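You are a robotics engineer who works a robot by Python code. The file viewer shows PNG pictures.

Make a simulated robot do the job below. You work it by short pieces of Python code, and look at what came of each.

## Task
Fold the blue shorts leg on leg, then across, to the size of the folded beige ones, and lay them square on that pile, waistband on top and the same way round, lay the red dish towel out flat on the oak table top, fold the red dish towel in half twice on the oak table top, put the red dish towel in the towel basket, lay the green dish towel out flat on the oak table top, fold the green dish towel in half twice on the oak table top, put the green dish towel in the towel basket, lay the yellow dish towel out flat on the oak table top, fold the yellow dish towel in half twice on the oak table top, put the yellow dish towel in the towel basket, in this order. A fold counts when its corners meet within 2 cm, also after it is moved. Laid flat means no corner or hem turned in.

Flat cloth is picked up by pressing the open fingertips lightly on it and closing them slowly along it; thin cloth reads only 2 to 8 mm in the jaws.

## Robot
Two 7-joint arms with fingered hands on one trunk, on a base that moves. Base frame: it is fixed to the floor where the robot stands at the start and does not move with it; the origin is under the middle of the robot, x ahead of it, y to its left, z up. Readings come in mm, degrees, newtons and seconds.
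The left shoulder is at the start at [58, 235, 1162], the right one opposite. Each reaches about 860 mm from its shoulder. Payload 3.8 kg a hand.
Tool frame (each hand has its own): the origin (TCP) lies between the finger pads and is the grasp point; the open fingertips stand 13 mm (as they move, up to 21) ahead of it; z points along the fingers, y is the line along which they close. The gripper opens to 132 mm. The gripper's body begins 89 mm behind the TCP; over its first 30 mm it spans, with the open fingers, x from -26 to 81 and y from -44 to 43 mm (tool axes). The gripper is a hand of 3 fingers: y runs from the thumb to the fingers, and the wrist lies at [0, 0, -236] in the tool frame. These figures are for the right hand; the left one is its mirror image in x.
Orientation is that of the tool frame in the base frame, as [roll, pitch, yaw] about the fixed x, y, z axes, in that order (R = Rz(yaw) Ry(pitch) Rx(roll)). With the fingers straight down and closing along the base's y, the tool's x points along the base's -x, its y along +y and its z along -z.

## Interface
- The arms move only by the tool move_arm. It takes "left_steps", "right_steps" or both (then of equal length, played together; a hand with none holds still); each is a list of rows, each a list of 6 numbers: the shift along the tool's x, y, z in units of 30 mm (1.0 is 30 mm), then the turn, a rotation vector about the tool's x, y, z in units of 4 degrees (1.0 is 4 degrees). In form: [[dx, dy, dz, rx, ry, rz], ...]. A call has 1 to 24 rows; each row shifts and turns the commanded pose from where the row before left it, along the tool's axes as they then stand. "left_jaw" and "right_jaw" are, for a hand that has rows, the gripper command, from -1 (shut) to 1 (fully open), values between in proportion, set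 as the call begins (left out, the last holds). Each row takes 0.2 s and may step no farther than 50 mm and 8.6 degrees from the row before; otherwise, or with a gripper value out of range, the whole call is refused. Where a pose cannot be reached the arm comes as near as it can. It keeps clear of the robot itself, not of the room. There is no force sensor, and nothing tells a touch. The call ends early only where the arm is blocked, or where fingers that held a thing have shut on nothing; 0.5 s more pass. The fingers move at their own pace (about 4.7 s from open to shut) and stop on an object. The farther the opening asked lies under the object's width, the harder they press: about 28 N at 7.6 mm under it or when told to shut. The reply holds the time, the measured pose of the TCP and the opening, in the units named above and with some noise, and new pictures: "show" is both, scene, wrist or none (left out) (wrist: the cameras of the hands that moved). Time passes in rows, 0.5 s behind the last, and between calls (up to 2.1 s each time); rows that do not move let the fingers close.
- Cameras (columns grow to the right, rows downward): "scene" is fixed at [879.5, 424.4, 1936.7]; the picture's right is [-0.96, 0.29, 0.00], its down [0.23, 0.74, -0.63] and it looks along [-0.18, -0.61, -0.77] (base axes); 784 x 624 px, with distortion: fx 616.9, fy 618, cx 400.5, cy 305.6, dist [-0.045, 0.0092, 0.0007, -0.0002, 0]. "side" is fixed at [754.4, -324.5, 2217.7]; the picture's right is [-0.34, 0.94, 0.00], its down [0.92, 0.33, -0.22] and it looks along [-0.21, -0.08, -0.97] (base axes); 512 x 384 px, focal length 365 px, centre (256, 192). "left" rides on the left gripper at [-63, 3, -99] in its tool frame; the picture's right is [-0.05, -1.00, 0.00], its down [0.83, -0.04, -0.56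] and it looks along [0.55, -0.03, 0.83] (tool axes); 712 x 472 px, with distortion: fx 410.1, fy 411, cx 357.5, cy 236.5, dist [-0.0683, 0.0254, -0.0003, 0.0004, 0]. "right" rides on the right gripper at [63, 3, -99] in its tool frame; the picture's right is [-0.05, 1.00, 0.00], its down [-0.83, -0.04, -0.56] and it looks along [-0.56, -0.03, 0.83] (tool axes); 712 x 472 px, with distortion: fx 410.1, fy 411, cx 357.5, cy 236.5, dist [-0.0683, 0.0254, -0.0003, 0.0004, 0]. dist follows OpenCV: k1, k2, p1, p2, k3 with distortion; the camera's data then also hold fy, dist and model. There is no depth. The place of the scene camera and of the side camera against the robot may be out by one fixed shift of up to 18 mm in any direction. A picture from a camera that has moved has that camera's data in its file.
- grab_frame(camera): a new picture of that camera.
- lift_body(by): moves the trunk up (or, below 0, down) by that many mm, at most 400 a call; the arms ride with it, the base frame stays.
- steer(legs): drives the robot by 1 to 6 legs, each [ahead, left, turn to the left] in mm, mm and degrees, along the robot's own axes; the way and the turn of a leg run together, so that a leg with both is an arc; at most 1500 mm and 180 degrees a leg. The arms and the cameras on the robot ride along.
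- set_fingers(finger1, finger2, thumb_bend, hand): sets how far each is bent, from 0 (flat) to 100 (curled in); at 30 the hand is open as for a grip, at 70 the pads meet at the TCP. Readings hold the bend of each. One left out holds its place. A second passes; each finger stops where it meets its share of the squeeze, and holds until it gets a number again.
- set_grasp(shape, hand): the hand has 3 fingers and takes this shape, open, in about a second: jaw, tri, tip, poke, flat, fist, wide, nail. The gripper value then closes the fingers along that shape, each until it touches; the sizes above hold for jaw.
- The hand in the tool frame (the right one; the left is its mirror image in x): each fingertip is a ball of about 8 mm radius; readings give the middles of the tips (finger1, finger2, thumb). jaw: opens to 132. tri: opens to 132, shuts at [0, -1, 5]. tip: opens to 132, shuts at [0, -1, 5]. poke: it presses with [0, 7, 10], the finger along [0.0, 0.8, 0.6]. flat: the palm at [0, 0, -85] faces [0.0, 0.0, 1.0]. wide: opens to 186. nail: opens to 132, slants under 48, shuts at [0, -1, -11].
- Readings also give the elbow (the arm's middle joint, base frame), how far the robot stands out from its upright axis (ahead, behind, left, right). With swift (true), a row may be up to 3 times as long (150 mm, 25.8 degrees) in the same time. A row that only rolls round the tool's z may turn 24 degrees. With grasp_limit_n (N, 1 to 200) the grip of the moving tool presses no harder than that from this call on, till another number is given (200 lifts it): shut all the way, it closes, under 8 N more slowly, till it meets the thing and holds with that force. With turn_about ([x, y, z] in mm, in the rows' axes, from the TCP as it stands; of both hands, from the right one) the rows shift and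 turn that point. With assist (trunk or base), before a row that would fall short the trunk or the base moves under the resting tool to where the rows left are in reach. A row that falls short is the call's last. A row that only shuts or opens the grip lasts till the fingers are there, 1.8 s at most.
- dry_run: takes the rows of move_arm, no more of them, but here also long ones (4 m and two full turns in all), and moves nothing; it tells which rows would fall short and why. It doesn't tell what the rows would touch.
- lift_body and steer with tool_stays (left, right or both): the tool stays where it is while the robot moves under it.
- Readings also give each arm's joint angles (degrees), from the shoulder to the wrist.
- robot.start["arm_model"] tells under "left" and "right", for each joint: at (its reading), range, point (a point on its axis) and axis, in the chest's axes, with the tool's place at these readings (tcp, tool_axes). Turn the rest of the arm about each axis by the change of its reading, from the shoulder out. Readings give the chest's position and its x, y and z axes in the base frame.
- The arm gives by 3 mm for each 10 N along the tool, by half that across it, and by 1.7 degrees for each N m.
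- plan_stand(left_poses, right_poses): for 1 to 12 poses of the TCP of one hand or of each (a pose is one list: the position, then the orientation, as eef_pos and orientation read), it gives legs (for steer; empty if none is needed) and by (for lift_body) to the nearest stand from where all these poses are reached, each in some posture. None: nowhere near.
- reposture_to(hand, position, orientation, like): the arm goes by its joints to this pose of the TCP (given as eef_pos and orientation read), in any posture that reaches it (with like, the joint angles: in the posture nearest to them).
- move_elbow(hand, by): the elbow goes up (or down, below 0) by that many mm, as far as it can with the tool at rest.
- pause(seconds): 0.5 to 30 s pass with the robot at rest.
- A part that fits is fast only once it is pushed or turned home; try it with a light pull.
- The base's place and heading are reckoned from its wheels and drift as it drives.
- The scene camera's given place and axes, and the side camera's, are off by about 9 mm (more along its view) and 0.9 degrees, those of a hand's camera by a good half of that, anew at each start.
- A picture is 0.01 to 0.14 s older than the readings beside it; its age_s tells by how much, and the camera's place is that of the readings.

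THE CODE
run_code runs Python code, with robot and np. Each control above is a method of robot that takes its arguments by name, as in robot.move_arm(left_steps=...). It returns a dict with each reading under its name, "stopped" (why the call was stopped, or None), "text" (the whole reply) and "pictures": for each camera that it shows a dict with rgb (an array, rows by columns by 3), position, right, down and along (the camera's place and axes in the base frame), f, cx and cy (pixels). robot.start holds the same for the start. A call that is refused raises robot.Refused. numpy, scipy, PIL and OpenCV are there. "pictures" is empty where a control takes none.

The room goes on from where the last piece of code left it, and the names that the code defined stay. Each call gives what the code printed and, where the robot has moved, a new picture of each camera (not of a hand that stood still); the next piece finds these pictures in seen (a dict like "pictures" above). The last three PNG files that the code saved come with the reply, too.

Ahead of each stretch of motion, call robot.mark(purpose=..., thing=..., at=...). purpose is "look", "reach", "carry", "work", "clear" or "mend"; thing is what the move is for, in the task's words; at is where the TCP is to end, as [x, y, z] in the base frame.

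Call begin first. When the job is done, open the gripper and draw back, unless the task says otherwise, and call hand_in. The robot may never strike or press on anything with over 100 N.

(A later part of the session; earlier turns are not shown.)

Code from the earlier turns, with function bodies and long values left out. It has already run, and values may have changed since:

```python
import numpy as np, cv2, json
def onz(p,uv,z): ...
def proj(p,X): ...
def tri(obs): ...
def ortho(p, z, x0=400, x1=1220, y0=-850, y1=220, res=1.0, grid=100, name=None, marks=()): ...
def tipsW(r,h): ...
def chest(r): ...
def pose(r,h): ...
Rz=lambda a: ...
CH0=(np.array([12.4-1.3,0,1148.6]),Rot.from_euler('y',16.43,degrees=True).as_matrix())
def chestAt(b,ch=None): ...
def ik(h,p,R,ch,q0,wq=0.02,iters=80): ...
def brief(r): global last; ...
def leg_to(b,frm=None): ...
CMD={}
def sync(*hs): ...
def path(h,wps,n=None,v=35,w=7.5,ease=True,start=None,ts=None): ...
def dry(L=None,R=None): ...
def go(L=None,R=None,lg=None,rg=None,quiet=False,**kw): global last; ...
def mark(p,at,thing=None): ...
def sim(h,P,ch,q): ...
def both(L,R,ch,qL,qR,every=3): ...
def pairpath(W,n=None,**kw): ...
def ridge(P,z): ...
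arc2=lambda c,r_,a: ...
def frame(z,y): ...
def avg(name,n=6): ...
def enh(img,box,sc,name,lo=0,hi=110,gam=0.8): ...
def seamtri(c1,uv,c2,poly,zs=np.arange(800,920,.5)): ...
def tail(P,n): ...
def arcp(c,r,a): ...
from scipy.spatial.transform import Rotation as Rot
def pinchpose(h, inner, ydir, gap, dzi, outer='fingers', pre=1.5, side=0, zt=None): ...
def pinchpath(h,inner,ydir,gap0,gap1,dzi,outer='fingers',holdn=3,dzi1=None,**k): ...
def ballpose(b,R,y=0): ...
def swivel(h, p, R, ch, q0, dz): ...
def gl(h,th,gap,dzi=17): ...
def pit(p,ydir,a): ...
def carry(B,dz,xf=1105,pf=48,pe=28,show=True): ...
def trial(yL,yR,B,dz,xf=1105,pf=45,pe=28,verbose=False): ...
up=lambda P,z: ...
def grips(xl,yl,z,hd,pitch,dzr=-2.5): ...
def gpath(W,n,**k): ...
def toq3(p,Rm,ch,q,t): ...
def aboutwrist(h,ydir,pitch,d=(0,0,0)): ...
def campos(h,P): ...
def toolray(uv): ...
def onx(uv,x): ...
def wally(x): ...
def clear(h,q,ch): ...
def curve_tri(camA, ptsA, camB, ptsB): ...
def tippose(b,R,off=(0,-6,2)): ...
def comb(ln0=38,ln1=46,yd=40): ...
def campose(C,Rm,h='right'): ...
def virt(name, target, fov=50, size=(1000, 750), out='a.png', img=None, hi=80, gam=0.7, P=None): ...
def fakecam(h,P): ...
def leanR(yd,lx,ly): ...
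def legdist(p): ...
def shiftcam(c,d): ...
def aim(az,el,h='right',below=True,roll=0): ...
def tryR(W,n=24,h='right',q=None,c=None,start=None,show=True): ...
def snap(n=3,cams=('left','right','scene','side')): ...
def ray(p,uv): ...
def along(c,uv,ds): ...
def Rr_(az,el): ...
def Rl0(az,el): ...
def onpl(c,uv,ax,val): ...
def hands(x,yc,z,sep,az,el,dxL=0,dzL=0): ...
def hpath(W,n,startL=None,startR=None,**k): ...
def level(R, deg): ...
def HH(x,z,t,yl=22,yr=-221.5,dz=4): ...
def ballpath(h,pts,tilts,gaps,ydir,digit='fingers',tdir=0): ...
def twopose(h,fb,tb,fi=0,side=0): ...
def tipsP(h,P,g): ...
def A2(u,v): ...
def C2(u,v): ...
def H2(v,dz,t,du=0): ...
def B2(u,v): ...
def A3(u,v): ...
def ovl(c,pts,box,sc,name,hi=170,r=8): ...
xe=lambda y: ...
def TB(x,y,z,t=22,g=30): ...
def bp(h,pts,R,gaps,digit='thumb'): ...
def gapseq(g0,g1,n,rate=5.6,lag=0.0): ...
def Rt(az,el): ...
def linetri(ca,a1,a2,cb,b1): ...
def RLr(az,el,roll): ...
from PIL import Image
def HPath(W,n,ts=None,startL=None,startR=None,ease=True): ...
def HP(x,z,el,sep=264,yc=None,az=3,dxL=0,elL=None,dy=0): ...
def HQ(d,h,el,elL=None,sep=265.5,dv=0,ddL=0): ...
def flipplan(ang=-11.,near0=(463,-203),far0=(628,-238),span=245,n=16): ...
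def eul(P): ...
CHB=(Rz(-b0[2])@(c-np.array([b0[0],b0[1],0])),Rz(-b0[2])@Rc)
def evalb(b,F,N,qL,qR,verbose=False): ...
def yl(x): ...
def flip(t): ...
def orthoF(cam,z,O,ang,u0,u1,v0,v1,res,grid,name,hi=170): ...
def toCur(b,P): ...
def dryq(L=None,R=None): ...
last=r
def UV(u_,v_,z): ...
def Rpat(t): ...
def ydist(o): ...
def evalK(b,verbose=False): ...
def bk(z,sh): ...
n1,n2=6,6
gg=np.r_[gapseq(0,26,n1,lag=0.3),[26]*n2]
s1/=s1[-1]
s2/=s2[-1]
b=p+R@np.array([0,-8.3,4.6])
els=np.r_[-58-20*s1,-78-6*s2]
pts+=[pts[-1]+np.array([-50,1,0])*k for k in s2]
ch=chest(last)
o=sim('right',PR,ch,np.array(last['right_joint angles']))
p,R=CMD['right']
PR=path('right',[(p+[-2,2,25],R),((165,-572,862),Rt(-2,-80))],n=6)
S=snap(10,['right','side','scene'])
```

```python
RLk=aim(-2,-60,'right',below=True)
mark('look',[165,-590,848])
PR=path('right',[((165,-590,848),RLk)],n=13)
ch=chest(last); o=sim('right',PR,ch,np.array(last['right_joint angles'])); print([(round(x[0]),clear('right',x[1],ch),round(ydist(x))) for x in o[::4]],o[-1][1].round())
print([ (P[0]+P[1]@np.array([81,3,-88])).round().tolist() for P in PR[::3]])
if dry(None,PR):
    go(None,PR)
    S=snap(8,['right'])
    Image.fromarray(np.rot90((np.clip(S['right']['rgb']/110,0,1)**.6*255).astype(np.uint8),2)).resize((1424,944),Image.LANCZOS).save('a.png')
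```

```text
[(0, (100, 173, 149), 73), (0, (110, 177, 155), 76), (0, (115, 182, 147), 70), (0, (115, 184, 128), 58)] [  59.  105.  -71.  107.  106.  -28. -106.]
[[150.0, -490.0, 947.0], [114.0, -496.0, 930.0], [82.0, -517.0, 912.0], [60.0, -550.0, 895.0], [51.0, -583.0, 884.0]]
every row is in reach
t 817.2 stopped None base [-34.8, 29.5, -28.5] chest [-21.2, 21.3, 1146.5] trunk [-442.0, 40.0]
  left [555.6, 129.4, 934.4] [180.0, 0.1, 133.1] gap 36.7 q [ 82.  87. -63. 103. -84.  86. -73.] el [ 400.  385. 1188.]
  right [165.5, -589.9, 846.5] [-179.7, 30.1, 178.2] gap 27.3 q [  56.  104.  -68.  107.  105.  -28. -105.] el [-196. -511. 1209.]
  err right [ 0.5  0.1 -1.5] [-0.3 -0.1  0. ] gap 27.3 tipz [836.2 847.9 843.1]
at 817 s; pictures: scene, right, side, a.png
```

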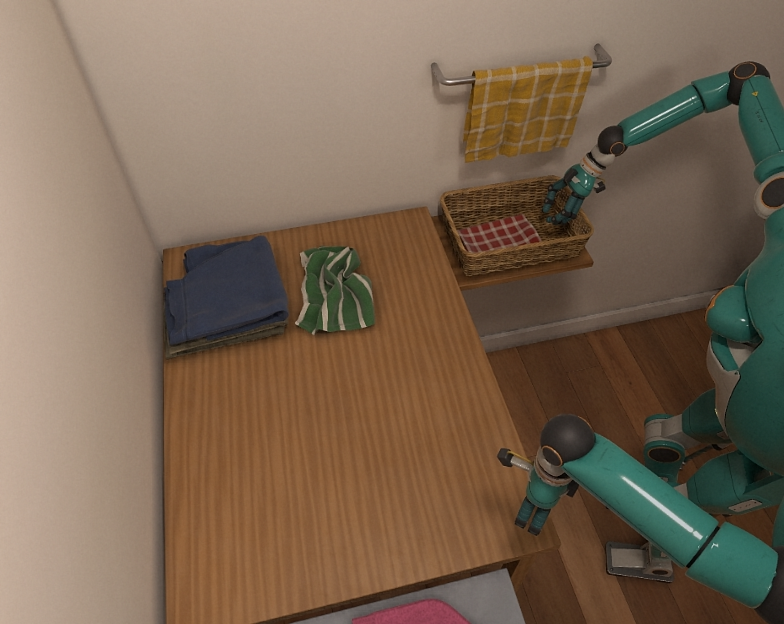

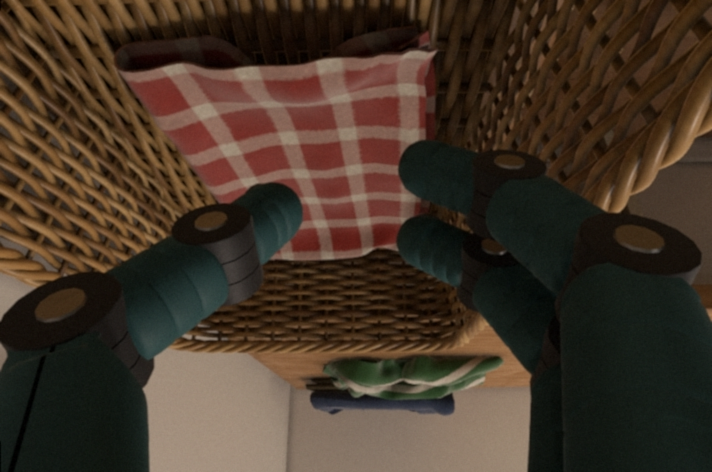

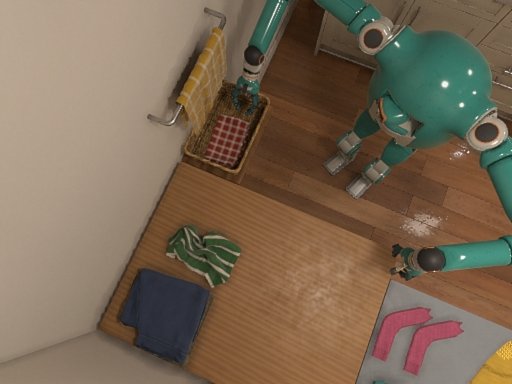

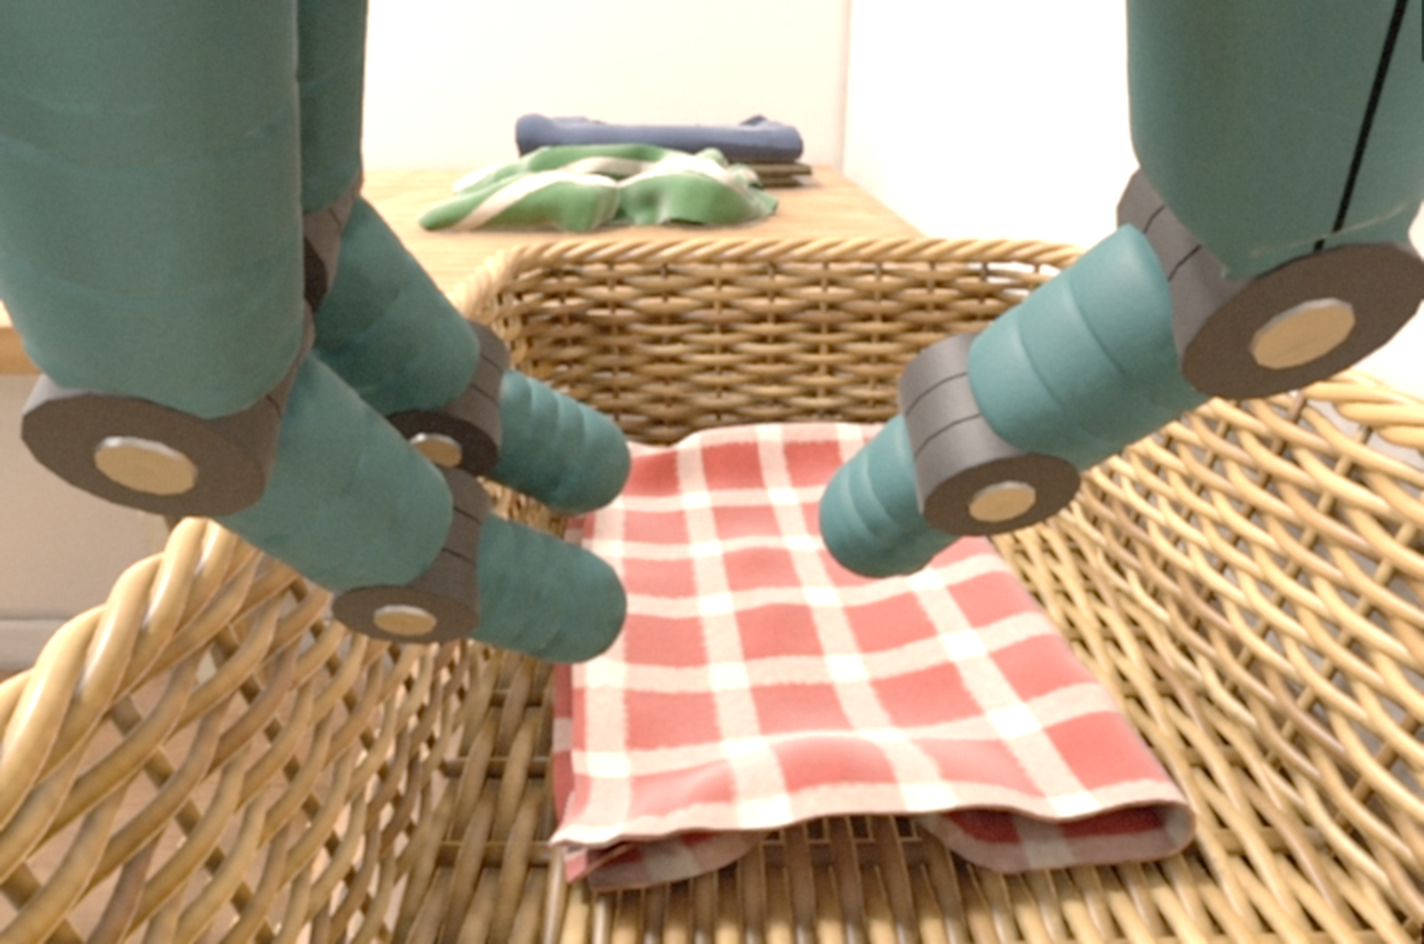

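```python
enh(S['right']['rgb'],(320,10,460,90),9,'a.png',0,110,0.6)
c=S['right']
print('A',onz(c,(415,26),745),onz(c,(415,26),750))
print('B',onz(c,(428,31),750),onz(c,(428,31),756))
print('C',onz(c,(436,51),760),onz(c,(436,51),766),onz(c,(436,51),772))
```

```text
A [ 182.2 -563.2  745. ] [ 178.4 -563.8  750. ]
B [ 181.2 -558.3  750. ] [ 176.6 -559.1  756. ]
C [ 183.2 -555.8  760. ] [ 178.2 -556.8  766. ] [ 173.2 -557.8  772. ]
at 817 s; pictures: a.png
```

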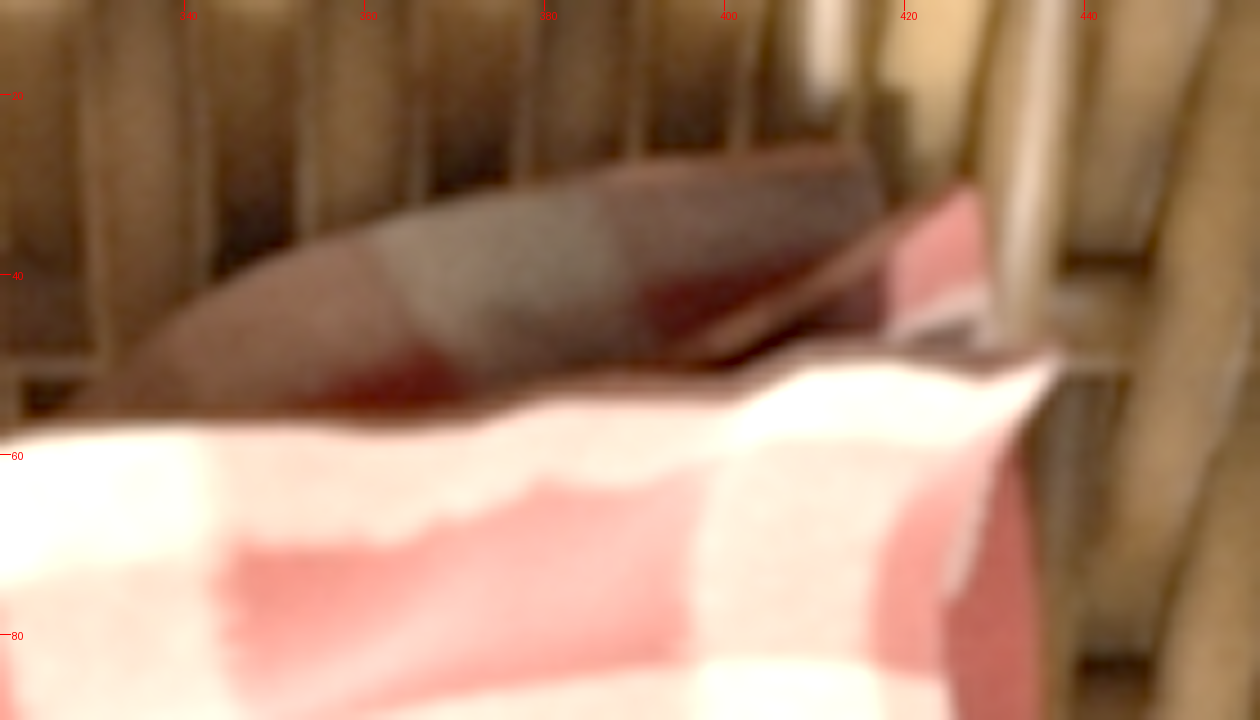

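```python
def camAt(c,h,p1,rpy):
    p0,R0=pose(last,h); R1=Rot.from_euler('xyz',rpy,degrees=True).as_matrix(); M=R1@R0.T
    d=dict(c); d['position']=np.array(p1)+M@(c['position']-p0)
    for k in('right','down','along'): d[k]=M@np.array(c[k])
    return d
c0=camAt(S['right'],'right',[166.5,-572.4,861.7],[170.2,0.2,88.1]); c=S['right']
print('C',tri([(c0,(346,68.5)),(c,(437,49.5))]))
print('B',tri([(c0,(345,69.5)),(c,(427.5,30))]))
print('D',tri([(c0,(363.5,61)),(c,(428,42))]))
print('spine top',tri([(c0,(365,288)),(c,(119,66))]))
print('s7 hem',tri([(c0,(357,218)),(c,(251,66))]), 'j3s8',tri([(c0,(522,116)),(c,(349,134))]))
for z in (742,745,748): print(onz(c,(416,25.5),z), proj(c0,onz(c,(416,25.5),z)))
```

```text
C (array([ 182.3, -554.6,  759.5]), [0.9102901656838492, 0.9102901656840845])
B (array([ 183.2, -557.5,  746.2]), [0.6026175668428019, 0.6026175668426648])
D (array([ 193.8, -555.8,  740.3]), [0.8270945711127453, 0.8270945711127602])
spine top (array([ 183. , -693.2,  754.1]), [0.4319592044380516, 0.43195920443809754])
s7 hem (array([ 180.3, -631.4,  765. ]), [0.1701078127373189, 0.17010781273709516]) j3s8 (array([ 306.8, -606. ,  698.8]), [3.7560593152777138, 3.756059315277924])
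[ 184.2 -562.5  742. ] [347.3  78.9]
[ 182.  -562.8  745. ] [343.8  81.4]
[ 179.7 -563.1  748. ] [340.3  83.9]
at 817 s; pictures: none, as the robot has not moved
```

```python
TH='green dish towel'
import inspect
S=snap(6,('scene','side','left','right'))
print(type(S), S.keys())
from PIL import Image
Image.fromarray(np.clip(S['scene']['rgb'],0,255).astype(np.uint8)).resize((1568,1248),Image.LANCZOS).save('scene_big.png')
ortho(S['scene'],806,600,950,-760,-340,res=0.35,grid=50,name='g_scene.png')
ortho(S['side'],806,600,950,-760,-340,res=0.35,grid=50,name='g_side.png')
```

```text
<class 'dict'> dict_keys(['scene', 'side', 'left', 'right'])
at 817 s; pictures: scene_big.png, g_scene.png, g_side.png
```

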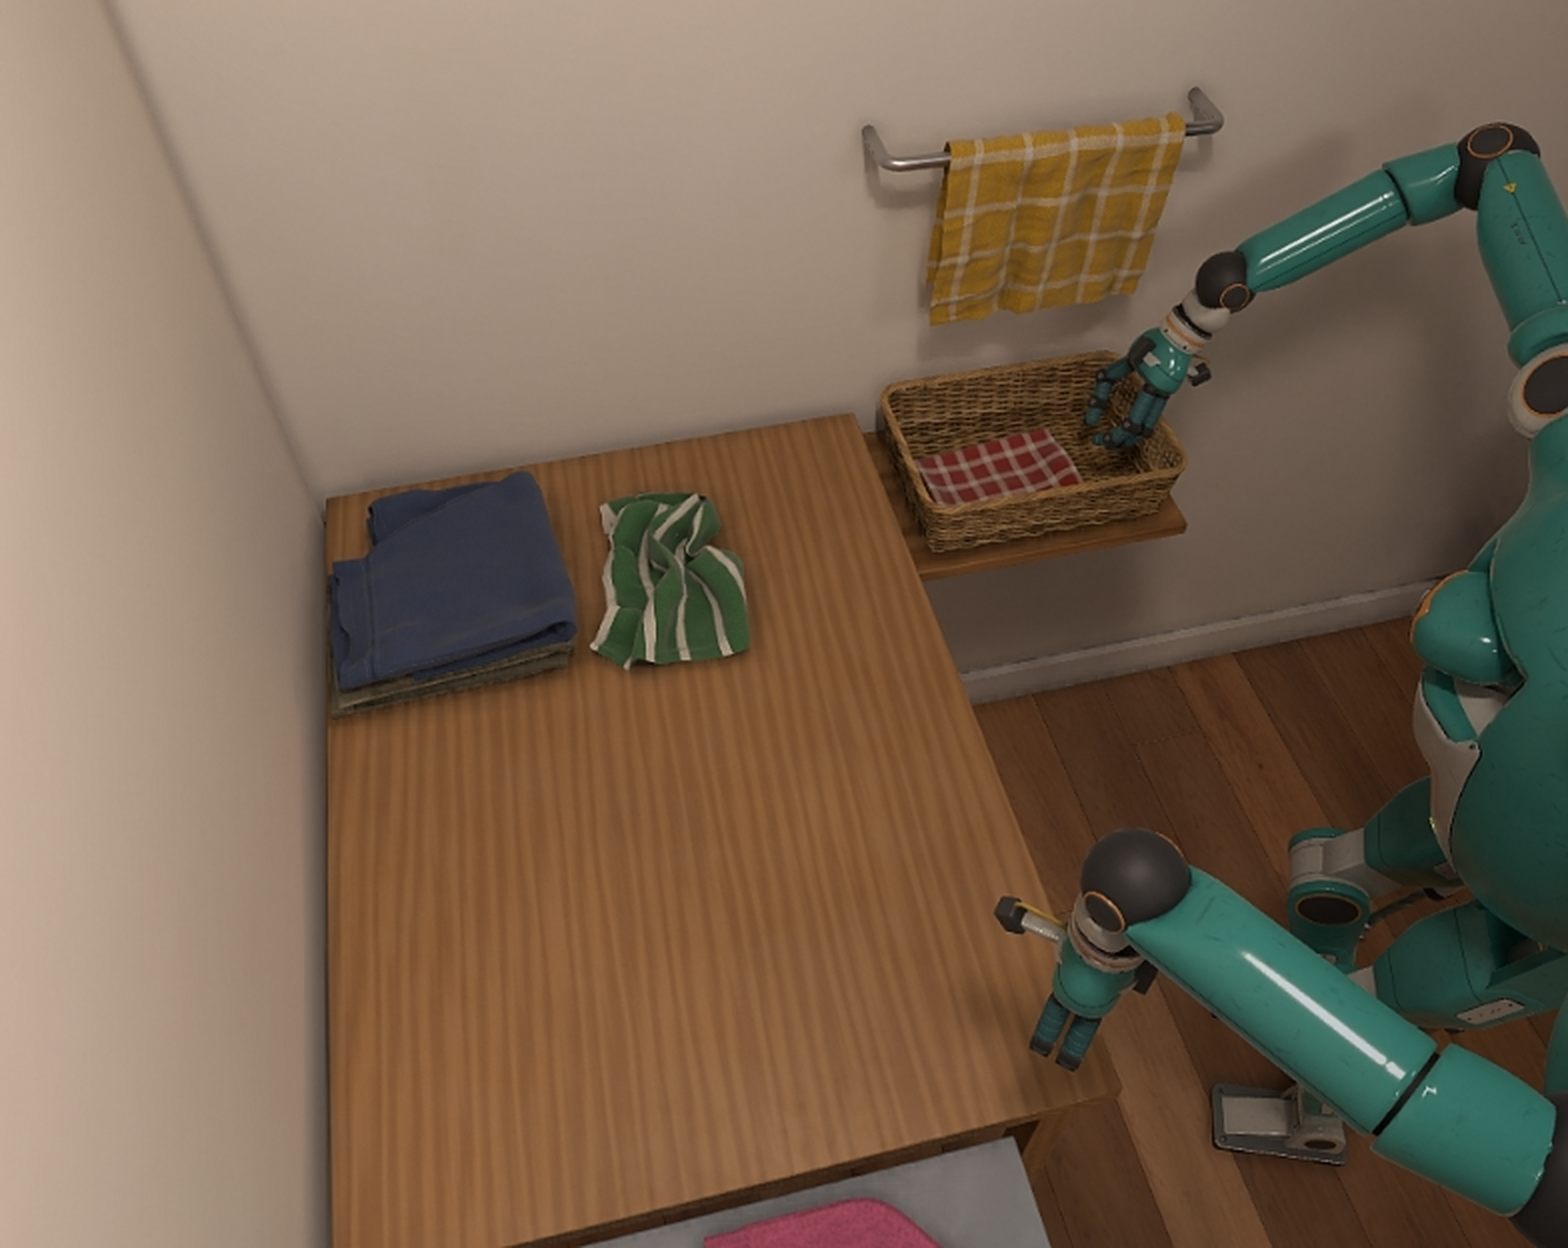

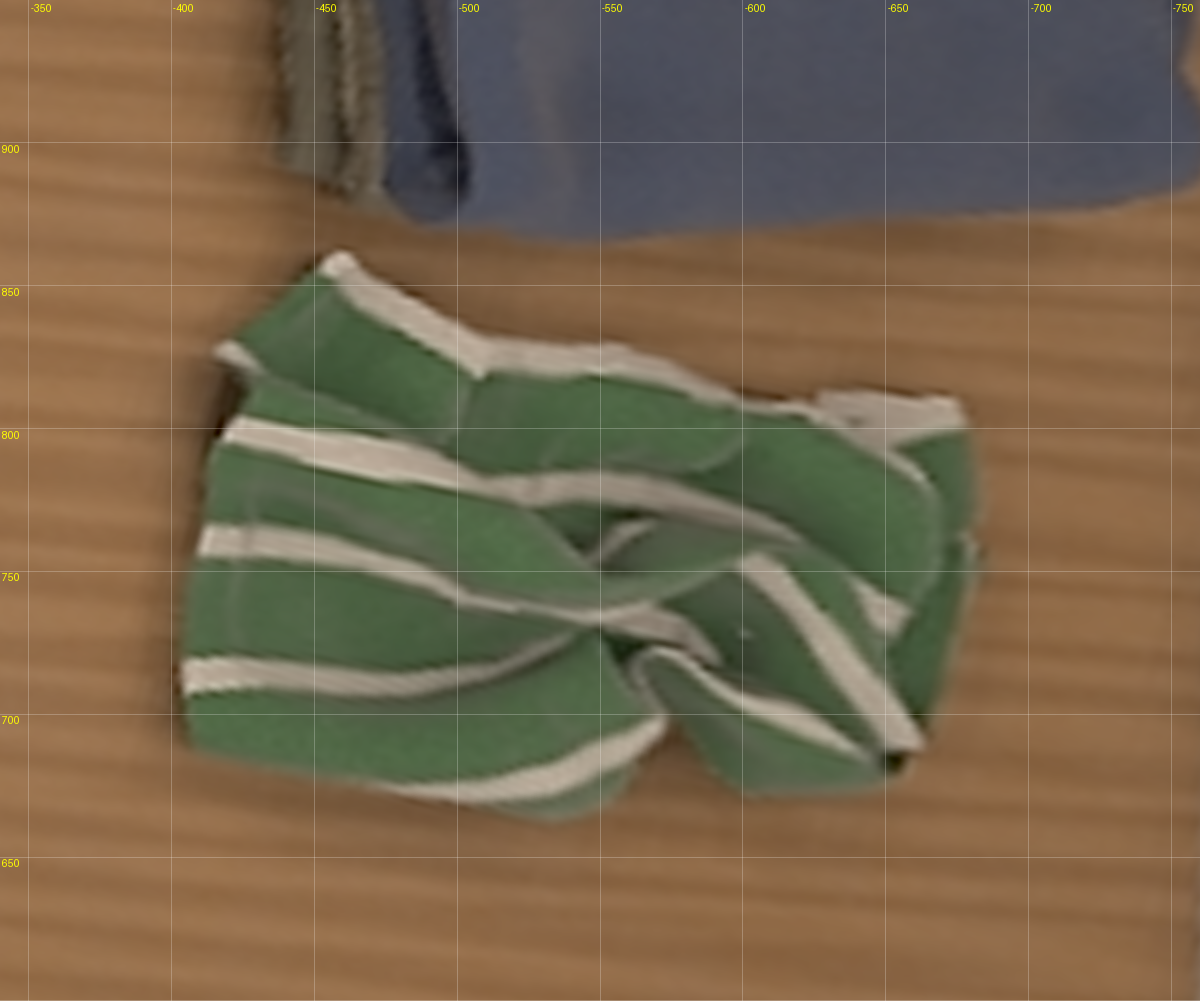

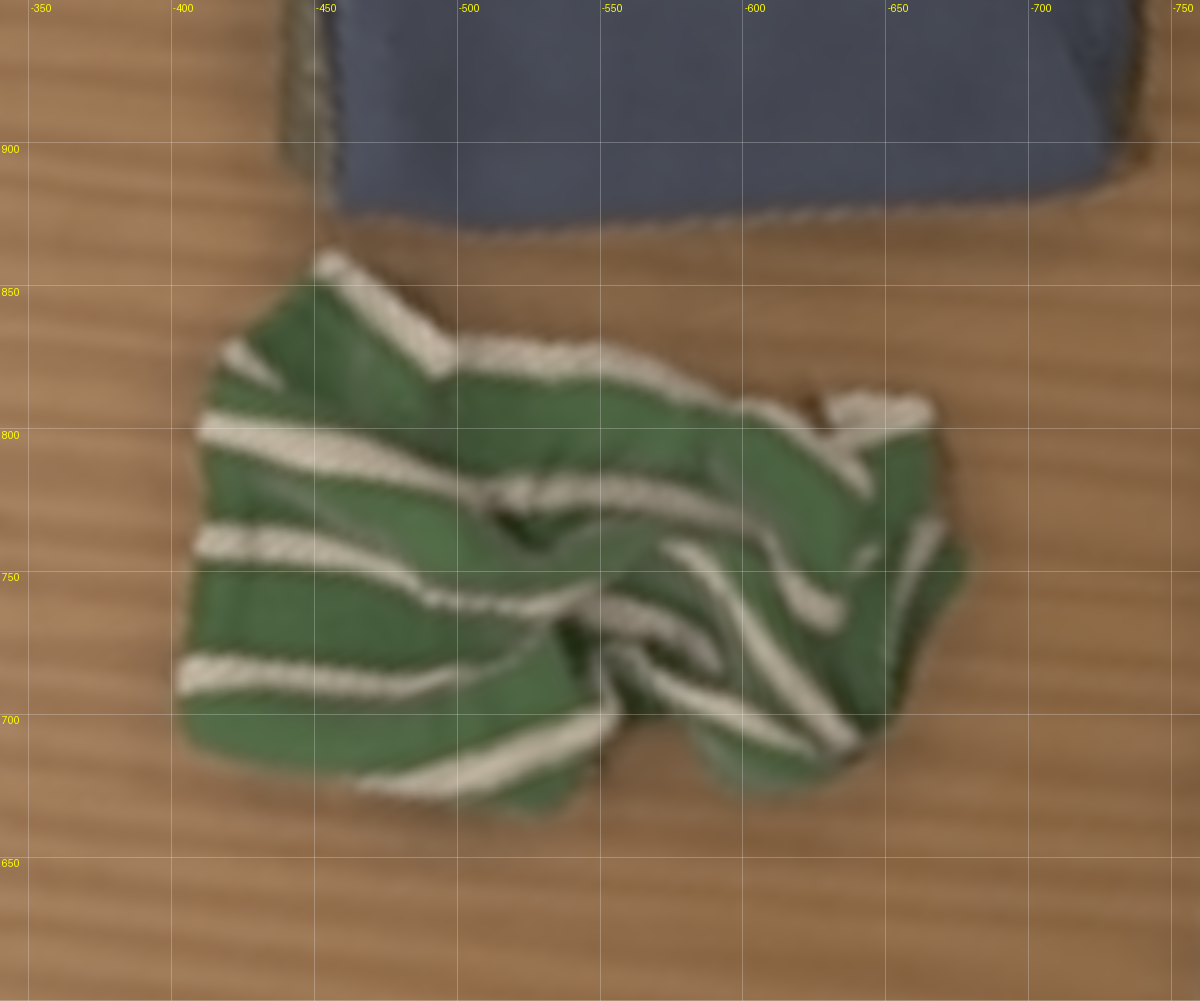

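```python
import dis
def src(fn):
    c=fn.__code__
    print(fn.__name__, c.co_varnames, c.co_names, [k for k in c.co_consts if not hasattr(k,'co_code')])
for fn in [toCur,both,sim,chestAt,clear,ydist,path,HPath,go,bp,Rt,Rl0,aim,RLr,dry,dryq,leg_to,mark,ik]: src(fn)
print(np.round(Rt(49,-88),2)); print(np.round(aim(-45,-20,'left',below=False),2)); print(np.round(Rl0(0,-90),2))
print(CMD)
```

```text
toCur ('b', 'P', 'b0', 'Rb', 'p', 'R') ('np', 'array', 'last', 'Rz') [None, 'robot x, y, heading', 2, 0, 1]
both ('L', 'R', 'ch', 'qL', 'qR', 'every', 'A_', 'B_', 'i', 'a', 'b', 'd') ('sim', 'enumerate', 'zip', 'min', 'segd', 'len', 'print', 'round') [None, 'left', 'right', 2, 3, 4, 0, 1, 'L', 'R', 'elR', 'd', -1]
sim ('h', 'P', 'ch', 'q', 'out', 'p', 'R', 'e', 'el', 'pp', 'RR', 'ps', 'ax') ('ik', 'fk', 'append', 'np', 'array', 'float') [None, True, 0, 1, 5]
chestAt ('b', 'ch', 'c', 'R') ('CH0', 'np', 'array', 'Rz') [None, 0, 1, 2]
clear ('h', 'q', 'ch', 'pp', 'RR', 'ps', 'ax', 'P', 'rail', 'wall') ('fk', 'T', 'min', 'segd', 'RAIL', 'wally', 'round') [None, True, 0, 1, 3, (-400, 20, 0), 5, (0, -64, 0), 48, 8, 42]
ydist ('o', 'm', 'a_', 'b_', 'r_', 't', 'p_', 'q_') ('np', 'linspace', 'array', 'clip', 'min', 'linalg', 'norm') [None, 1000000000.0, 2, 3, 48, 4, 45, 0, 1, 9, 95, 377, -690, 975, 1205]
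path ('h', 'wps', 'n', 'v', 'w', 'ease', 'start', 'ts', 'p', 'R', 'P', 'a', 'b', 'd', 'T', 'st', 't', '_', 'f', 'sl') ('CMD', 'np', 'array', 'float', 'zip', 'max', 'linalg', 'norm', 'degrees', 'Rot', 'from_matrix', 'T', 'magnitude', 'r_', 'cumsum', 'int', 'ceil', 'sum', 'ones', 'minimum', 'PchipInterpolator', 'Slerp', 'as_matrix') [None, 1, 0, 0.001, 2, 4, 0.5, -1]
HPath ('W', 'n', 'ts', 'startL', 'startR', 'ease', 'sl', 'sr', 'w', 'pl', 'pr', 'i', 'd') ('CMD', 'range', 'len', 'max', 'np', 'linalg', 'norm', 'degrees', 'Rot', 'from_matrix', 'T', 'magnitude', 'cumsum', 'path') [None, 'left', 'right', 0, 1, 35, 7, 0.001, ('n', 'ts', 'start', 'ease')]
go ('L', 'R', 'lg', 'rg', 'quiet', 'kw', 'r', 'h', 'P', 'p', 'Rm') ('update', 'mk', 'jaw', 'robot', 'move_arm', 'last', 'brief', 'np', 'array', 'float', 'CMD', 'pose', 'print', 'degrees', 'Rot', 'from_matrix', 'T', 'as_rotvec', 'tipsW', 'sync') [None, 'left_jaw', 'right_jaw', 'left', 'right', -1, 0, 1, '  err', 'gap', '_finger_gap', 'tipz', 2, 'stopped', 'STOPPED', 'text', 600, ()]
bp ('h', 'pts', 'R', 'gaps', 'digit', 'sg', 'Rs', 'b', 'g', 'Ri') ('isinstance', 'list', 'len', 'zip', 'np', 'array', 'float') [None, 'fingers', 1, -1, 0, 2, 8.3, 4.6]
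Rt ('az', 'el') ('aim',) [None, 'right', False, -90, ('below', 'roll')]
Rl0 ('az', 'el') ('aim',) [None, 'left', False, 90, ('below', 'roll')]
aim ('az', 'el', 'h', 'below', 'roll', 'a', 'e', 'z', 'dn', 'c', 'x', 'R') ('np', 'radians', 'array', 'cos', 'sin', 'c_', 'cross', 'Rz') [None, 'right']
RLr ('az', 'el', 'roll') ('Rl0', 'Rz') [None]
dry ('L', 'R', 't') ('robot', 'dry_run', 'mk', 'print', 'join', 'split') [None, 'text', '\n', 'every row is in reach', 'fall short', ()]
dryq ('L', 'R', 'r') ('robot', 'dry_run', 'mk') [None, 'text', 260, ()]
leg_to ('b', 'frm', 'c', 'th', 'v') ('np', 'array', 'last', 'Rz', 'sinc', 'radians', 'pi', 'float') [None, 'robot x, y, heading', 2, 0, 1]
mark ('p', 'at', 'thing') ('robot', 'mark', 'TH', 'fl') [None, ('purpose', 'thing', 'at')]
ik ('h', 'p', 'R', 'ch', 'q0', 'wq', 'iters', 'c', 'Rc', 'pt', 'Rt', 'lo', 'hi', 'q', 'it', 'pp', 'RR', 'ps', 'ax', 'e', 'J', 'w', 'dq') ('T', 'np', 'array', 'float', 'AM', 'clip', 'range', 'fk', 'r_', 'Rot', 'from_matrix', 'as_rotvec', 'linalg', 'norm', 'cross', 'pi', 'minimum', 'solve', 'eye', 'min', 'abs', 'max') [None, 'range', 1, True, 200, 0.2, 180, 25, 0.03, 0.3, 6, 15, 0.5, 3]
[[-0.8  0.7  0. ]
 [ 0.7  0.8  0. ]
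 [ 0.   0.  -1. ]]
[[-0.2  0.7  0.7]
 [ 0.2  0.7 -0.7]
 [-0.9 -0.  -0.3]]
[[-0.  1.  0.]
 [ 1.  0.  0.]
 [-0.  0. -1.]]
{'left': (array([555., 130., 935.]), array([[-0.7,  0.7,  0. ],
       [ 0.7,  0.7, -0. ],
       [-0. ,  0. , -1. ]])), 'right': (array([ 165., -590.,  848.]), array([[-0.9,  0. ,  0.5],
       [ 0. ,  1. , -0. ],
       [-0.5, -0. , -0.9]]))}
at 817 s; pictures: none, as the robot has not moved
```

```python
print(CH0, CHB, chest(last))
def relchest():
    b=last['robot x, y, heading']; c,R=chest(last); Rb=Rz(b[2])
    return (Rb.T@(c-np.array([b[0],b[1],0])), Rb.T@R)
CHN=relchest(); print(CHN)
S1=(240,-110,0)
ch1=chestAt(S1,CHN)
qR0=np.array(last['right_joint angles']); qL0=np.array(last['left_joint angles'])
lookR=(np.array([825,-445,935.]),Rt(49,-88))
readyL=(np.array([620,-20,960.]),aim(-45,-25,'left',below=False))
lr=toCur(S1,[lookR])[0]; ll=toCur(S1,[readyL])[0]
print(lr[0],ll[0])
PR=path('right',[((190,-588,925),aim(0,-68,'right',below=True)),lr],n=22)
PL=path('left',[ll],n=22)
ch0=chest(last)
both(PL,PR,ch0,qL0,qR0,3)
o=sim('right',PR,ch0,qR0); print(o[-1])
```

```text
(array([  11.1,    0. , 1148.6]), array([[ 1. ,  0. ,  0.3],
       [ 0. ,  1. ,  0. ],
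       [-0.3,  0. ,  1. ]])) (array([  15. ,    2.4, 1147.1]), array([[ 1. , -0. ,  0.3],
       [ 0. ,  1. ,  0. ],
       [-0.3,  0. ,  1. ]])) (array([ -21.2,   21.3, 1146.5]), array([[ 0.8,  0.5,  0.3],
       [-0.5,  0.9, -0.1],
       [-0.3,  0. ,  1. ]]))
(array([  15.9,   -0.7, 1146.5]), array([[ 1. , -0. ,  0.3],
       [ 0. ,  1. ,  0. ],
       [-0.3,  0. ,  1. ]]))
[ 319.5 -544.   935. ] [342.1 -72.7 960. ]
0 L 0 [550. 125. 936.] [ 81.  88. -62. 105. -84.  84. -72.] R 0 [ 168. -590.  860.] [  57.  105.  -67.  107.  106.  -31. -105.] elR [-196. -510. 1213.] d 866
3 L 0 [520.  96. 939.] [ 78.  93. -60. 117. -85.  73. -68.] R 0 [ 186. -588.  922.] [  66.  104.  -61.  105.  105.  -51. -101.] elR [-185. -512. 1219.] d 820
6 L 0 [489.  67. 943.] [ 75.  97. -59. 127. -89.  62. -63.] R 0 [ 206. -586.  928.] [ 70.  98. -60. 102. 100. -59. -86.] elR [-160. -521. 1205.] d 768
9 L 0 [459.  38. 946.] [ 72.  99. -58. 136. -98.  51. -57.] R 0 [ 228. -581.  931.] [ 75.  93. -60.  99.  95. -67. -70.] elR [-130. -528. 1192.] d 709
12 L 0 [428.   9. 950.] [  68.   99.  -57.  143. -113.   42.  -46.] R 0 [ 250. -574.  933.] [ 79.  86. -61.  95.  93. -74. -55.] elR [ -96. -531. 1181.] d 651
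13 L 4 [418.  -0. 951.] [  36.   86.  -20.  144. -115.   54.  -52.] R 0 [ 257. -571.  933.] [ 81.  84. -62.  93.  92. -76. -51.] elR [ -83. -531. 1178.] d 633
14 L 11 [408. -10. 952.] [  28.   64.   -4.  144. -117.   73.  -63.] R 0 [ 265. -568.  934.] [ 82.  82. -62.  91.  92. -79. -46.] elR [ -71. -530. 1175.] d 615
15 L 21 [398. -20. 953.] [  26.   53.   -1.  144. -121.   79.  -70.] R 0 [ 273. -565.  934.] [ 83.  80. -63.  89.  92. -81. -42.] elR [ -58. -529. 1173.] d 599
16 L 29 [388. -29. 955.] [  24.   47.   -0.  144. -123.   80.  -74.] R 0 [ 281. -561.  935.] [ 85.  78. -63.  87.  91. -82. -38.] elR [ -45. -527. 1171.] d 582
17 L 37 [378. -39. 956.] [  23.   42.    0.  144. -126.   79.  -78.] R 0 [ 289. -558.  935.] [ 86.  75. -64.  84.  91. -84. -34.] elR [ -32. -525. 1169.] d 567
18 L 44 [367. -49. 957.] [  21.   36.    0.  144. -128.   79.  -83.] R 0 [ 298. -554.  935.] [ 87.  73. -64.  82.  92. -86. -30.] elR [ -19. -522. 1167.] d 552
19 L 49 [357. -58. 958.] [  18.   29.    0.  144. -130.   79.  -89.] R 0 [ 306. -550.  935.] [ 88.  71. -64.  79.  92. -87. -27.] elR [  -5. -519. 1165.] d 539
20 L 52 [347. -68. 959.] [  16.   22.    0.  144. -132.   79.  -96.] R 0 [ 315. -546.  935.] [ 89.  68. -65.  76.  92. -89. -23.] elR [   8. -515. 1164.] d 526
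21 L 53 [342. -73. 960.] [  15.   18.    0.  144. -133.   79. -101.] R 0 [ 319. -544.  935.] [ 90.  67. -65.  74.  92. -90. -21.] elR [  15. -512. 1163.] d 519
(0.0341938448387688, array([ 89.9,  67. , -65.1,  74.4,  92. , -89.6, -21.5]), array([  14.7, -512.4, 1163.1]), array([ 311.7, -547. , 1171.2]), array([ 319.5, -544. ,  935. ]))
at 817 s; pictures: none, as the robot has not moved
```

```python
readyL=(np.array([770,-10,965.]),aim(-65,-40,'left',below=False))
ll=toCur(S1,[readyL])[0]
PL=path('left',[ll],n=22)
both(PL,PR,ch0,qL0,qR0,5)
oR=sim('right',PR,ch0,qR0); qRe=oR[-1][1]
print([ (clear('right',o_[1],ch0), round(ydist(o_))) for o_ in oR[::4]])
leg=leg_to(S1); print(leg)
b0=np.array(last['robot x, y, heading'])
def along(b0,leg,t):
    th=np.radians(leg[2]*t); s=np.sinc(th/2/np.pi)
    v=Rz(b0[2]+leg[2]*t/2)@np.array([leg[0]*t*s,leg[1]*t*s,0]); return (b0[0]+v[0],b0[1]+v[1],b0[2]+leg[2]*t)
for t in np.linspace(0,1,6):
    b=along(b0,leg,t); ch=chestAt(b,CHN)
    Rb=Rz(b[2]-b0[2]); p=np.array([b[0],b[1],0])+Rb@(lr[0]-np.array([b0[0],b0[1],0]))
    o=sim('right',[(p,Rb@lr[1])],ch,qRe)[0]
    print(np.round(b,1),np.round(p),np.round(o[2]),clear('right',o[1],ch),round(ydist(o)))
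o=sim('right',[lookR,(np.array([837,-451,808.]),Rt(49,-88)),(np.array([830,-430,1000.]),Rt(30,-85)),(np.array([800,-330,1200.]),Rt(0,-60))],ch1,qRe)
for o_ in o: print(np.round(o_[0],1),np.round(o_[1]),np.round(o_[2]),clear('right',o_[1],ch1))
```

```text
0 L 0 [553. 124. 936.] [ 81.  87. -62. 104. -84.  85. -73.] R 0 [ 168. -590.  860.] [  57.  105.  -67.  107.  106.  -31. -105.] elR [-196. -510. 1213.] d 867
5 L 0 [535.  60. 943.] [ 80.  87. -59. 110. -83.  74. -77.] R 0 [ 200. -587.  927.] [ 69. 100. -60. 103. 102. -57. -92.] elR [-169. -518. 1209.] d 791
10 L 0 [517.  -3. 950.] [ 77.  85. -57. 114. -84.  62. -83.] R 0 [ 235. -579.  932.] [ 76.  91. -61.  98.  94. -70. -64.] elR [-119. -529. 1188.] d 692
15 L 0 [499. -66. 957.] [ 75.  80. -55. 115. -85.  51. -91.] R 0 [ 273. -565.  934.] [ 83.  80. -63.  89.  92. -81. -42.] elR [ -58. -529. 1173.] d 593
20 L 0 [ 481. -129.  964.] [  72.   73.  -53.  112.  -84.   42. -104.] R 0 [ 315. -546.  935.] [ 89.  68. -65.  76.  92. -89. -23.] elR [   8. -515. 1164.] d 499
21 L 0 [ 479. -136.  965.] [  72.   72.  -53.  112.  -84.   42. -105.] R 0 [ 319. -544.  935.] [ 90.  67. -65.  74.  92. -90. -21.] elR [  15. -512. 1163.] d 490
[((106, 184, 127), 57), ((65, 180, 130), 55), ((75, 172, 145), 65), ((86, 169, 159), 73), ((96, 175, 170), 85), ((104, 190, 179), 94)]
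[303.805416035811, -68.26639882769756, 28.5]
[-34.8  29.5 -28.5] [ 319. -544.  935.] [  15. -512. 1163.] (105, 193, 180) 95
[ 14.   -9.1 -22.8] [ 424. -545.  935.] [ 117. -543. 1163.] (100, 168, 184) 94
[ 66.5 -42.6 -17.1] [ 527. -535.  935.] [ 222. -564. 1163.] (85, 152, 199) 78
[122.  -70.8 -11.4] [ 629. -515.  935.] [ 329. -574. 1163.] (81, 148, 223) 68
[180.  -93.3  -5.7] [ 729. -485.  935.] [ 436. -574. 1163.] (86, 154, 258) 82
[ 240. -110.    0.] [ 825. -445.  935.] [ 542. -563. 1163.] (128, 171, 302) 161
0.0 [ 90.  67. -65.  74.  92. -90. -21.] [ 542. -563. 1163.] (128, 171, 302)
0.0 [ 81.  59. -68.  65.  88. -77. -26.] [ 552. -545. 1103.] (165, 189, 297)
0.1 [ 95.  68. -63.  76.  93. -94.  -0.] [ 542. -560. 1189.] (127, 173, 313)
0.2 [114.  71. -57.  98.  87. -98.  53.] [ 528. -549. 1271.] (143, 184, 416)
at 817 s; pictures: none, as the robot has not moved
```

```python
mark('reach',(837,-451,808))
PR=path('right',[((188,-588,925),aim(0,-68,'right',below=True)),lr],n=18)
PL=path('left',[ll],n=18)
dry(PL,PR)
r=go(PL,PR,lg=60,rg=48)
r=robot.steer(legs=[leg_to(S1)]); last=r; sync(); brief(r)
```

```text
every row is in reach
t 821.3 stopped None base [-34.8, 29.5, -28.5] chest [-20.8, 20.8, 1145.9] trunk [-442.0, 40.0]
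  left [478.5, -135.8, 965.0] [179.8, 50.2, 86.5] gap 59.7 q [  73.   72.  -54.  112.  -84.   40. -105.] el [ 426.  338. 1120.]
  right [320.4, -543.6, 933.4] [178.1, 0.0, 110.5] gap 48.4 q [ 92.  68. -69.  74.  94. -88. -21.] el [  16. -512. 1171.]
  err left [-0.2 -0.3  0. ] [-0.2 -0.1  0.2] gap 59.7 tipz [971.  952.7 962.3]
  err right [ 0.9  0.4 -1.6] [-0.   0.1  0. ] gap 48.4 tipz [929.6 929.6 928.9]
t 823.7 stopped None base [232.5, -108.6, -0.8] chest [248.9, -111.9, 1145.8] trunk [-441.0, 40.0]
  left [763.7, -18.6, 964.2] [179.9, 50.2, 114.4] gap 59.7 q [  73.   72.  -54.  112.  -84.   40. -105.] el [ 497.  377. 1120.]
  right [812.9, -453.5, 933.0] [178.0, 0.0, 138.3] gap 48.4 q [ 92.  68. -69.  75.  94. -88. -22.] el [ 528. -567. 1171.]
at 824 s; pictures: scene, right, left, side
```

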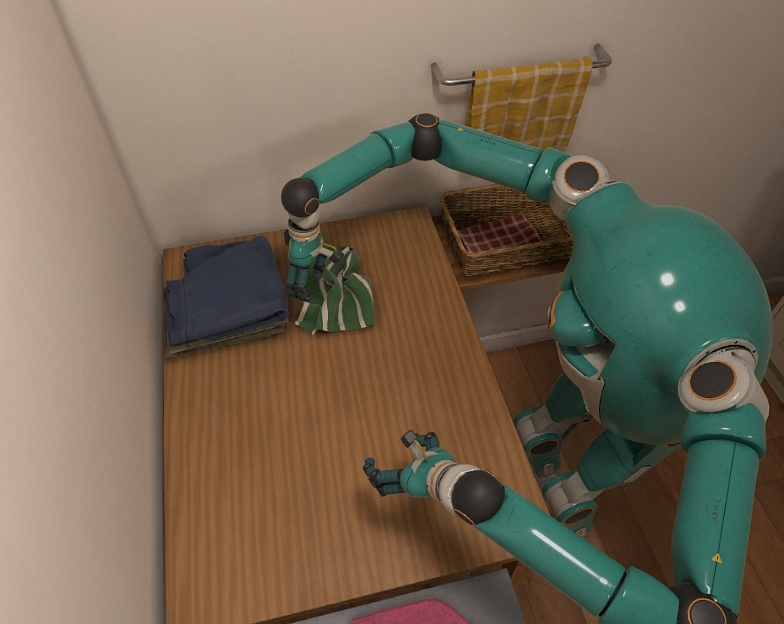

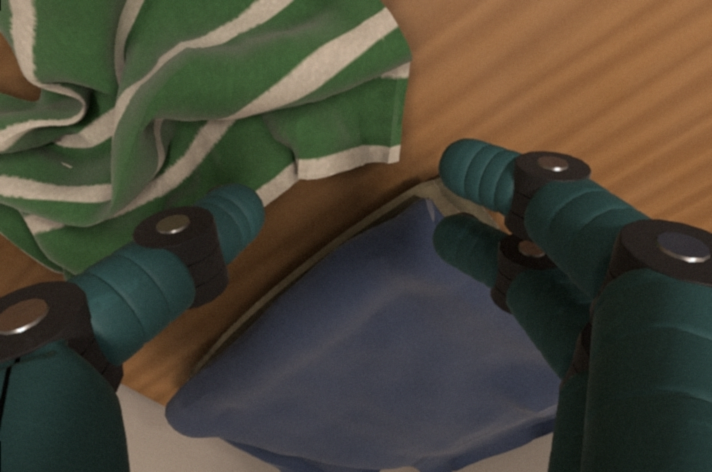

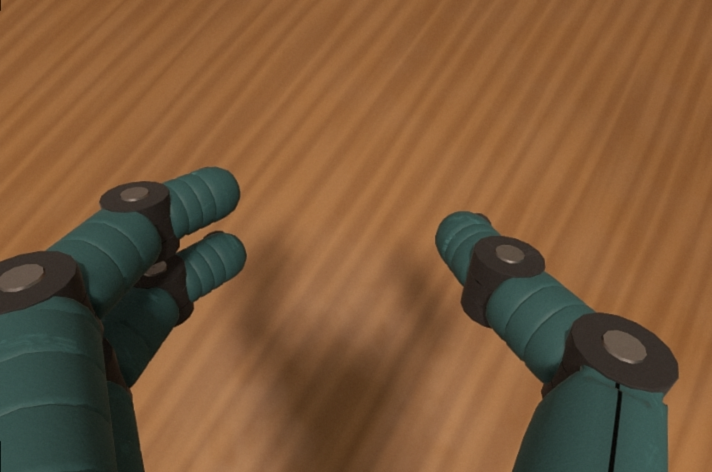

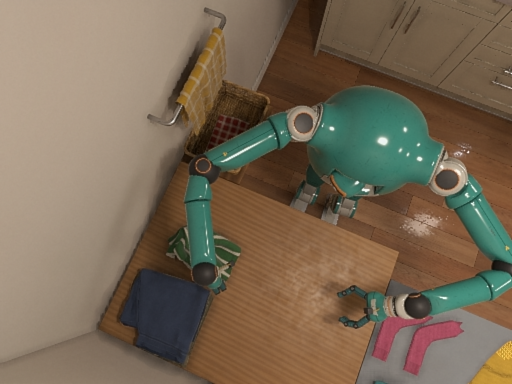

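```python
S=snap(5,('scene','right','side'))
c=S['right']
enh(c['rgb'],(240,0,480,220),5,'c1.png',lo=0,hi=190,gam=0.8)
ortho(c,804,770,900,-540,-380,res=0.14,grid=10,name='c1o.png')
enh(S['scene']['rgb'],(280,270,390,350),10,'c1s.png',lo=0,hi=190,gam=0.8)
print(tipsW(last,'right'))
```

```text
[[ 825.1 -421.6  929.2]
 [ 843.5 -438.1  929.2]
 [ 790.9 -478.9  928.4]]
at 824 s; pictures: c1.png, c1o.png, c1s.png
```

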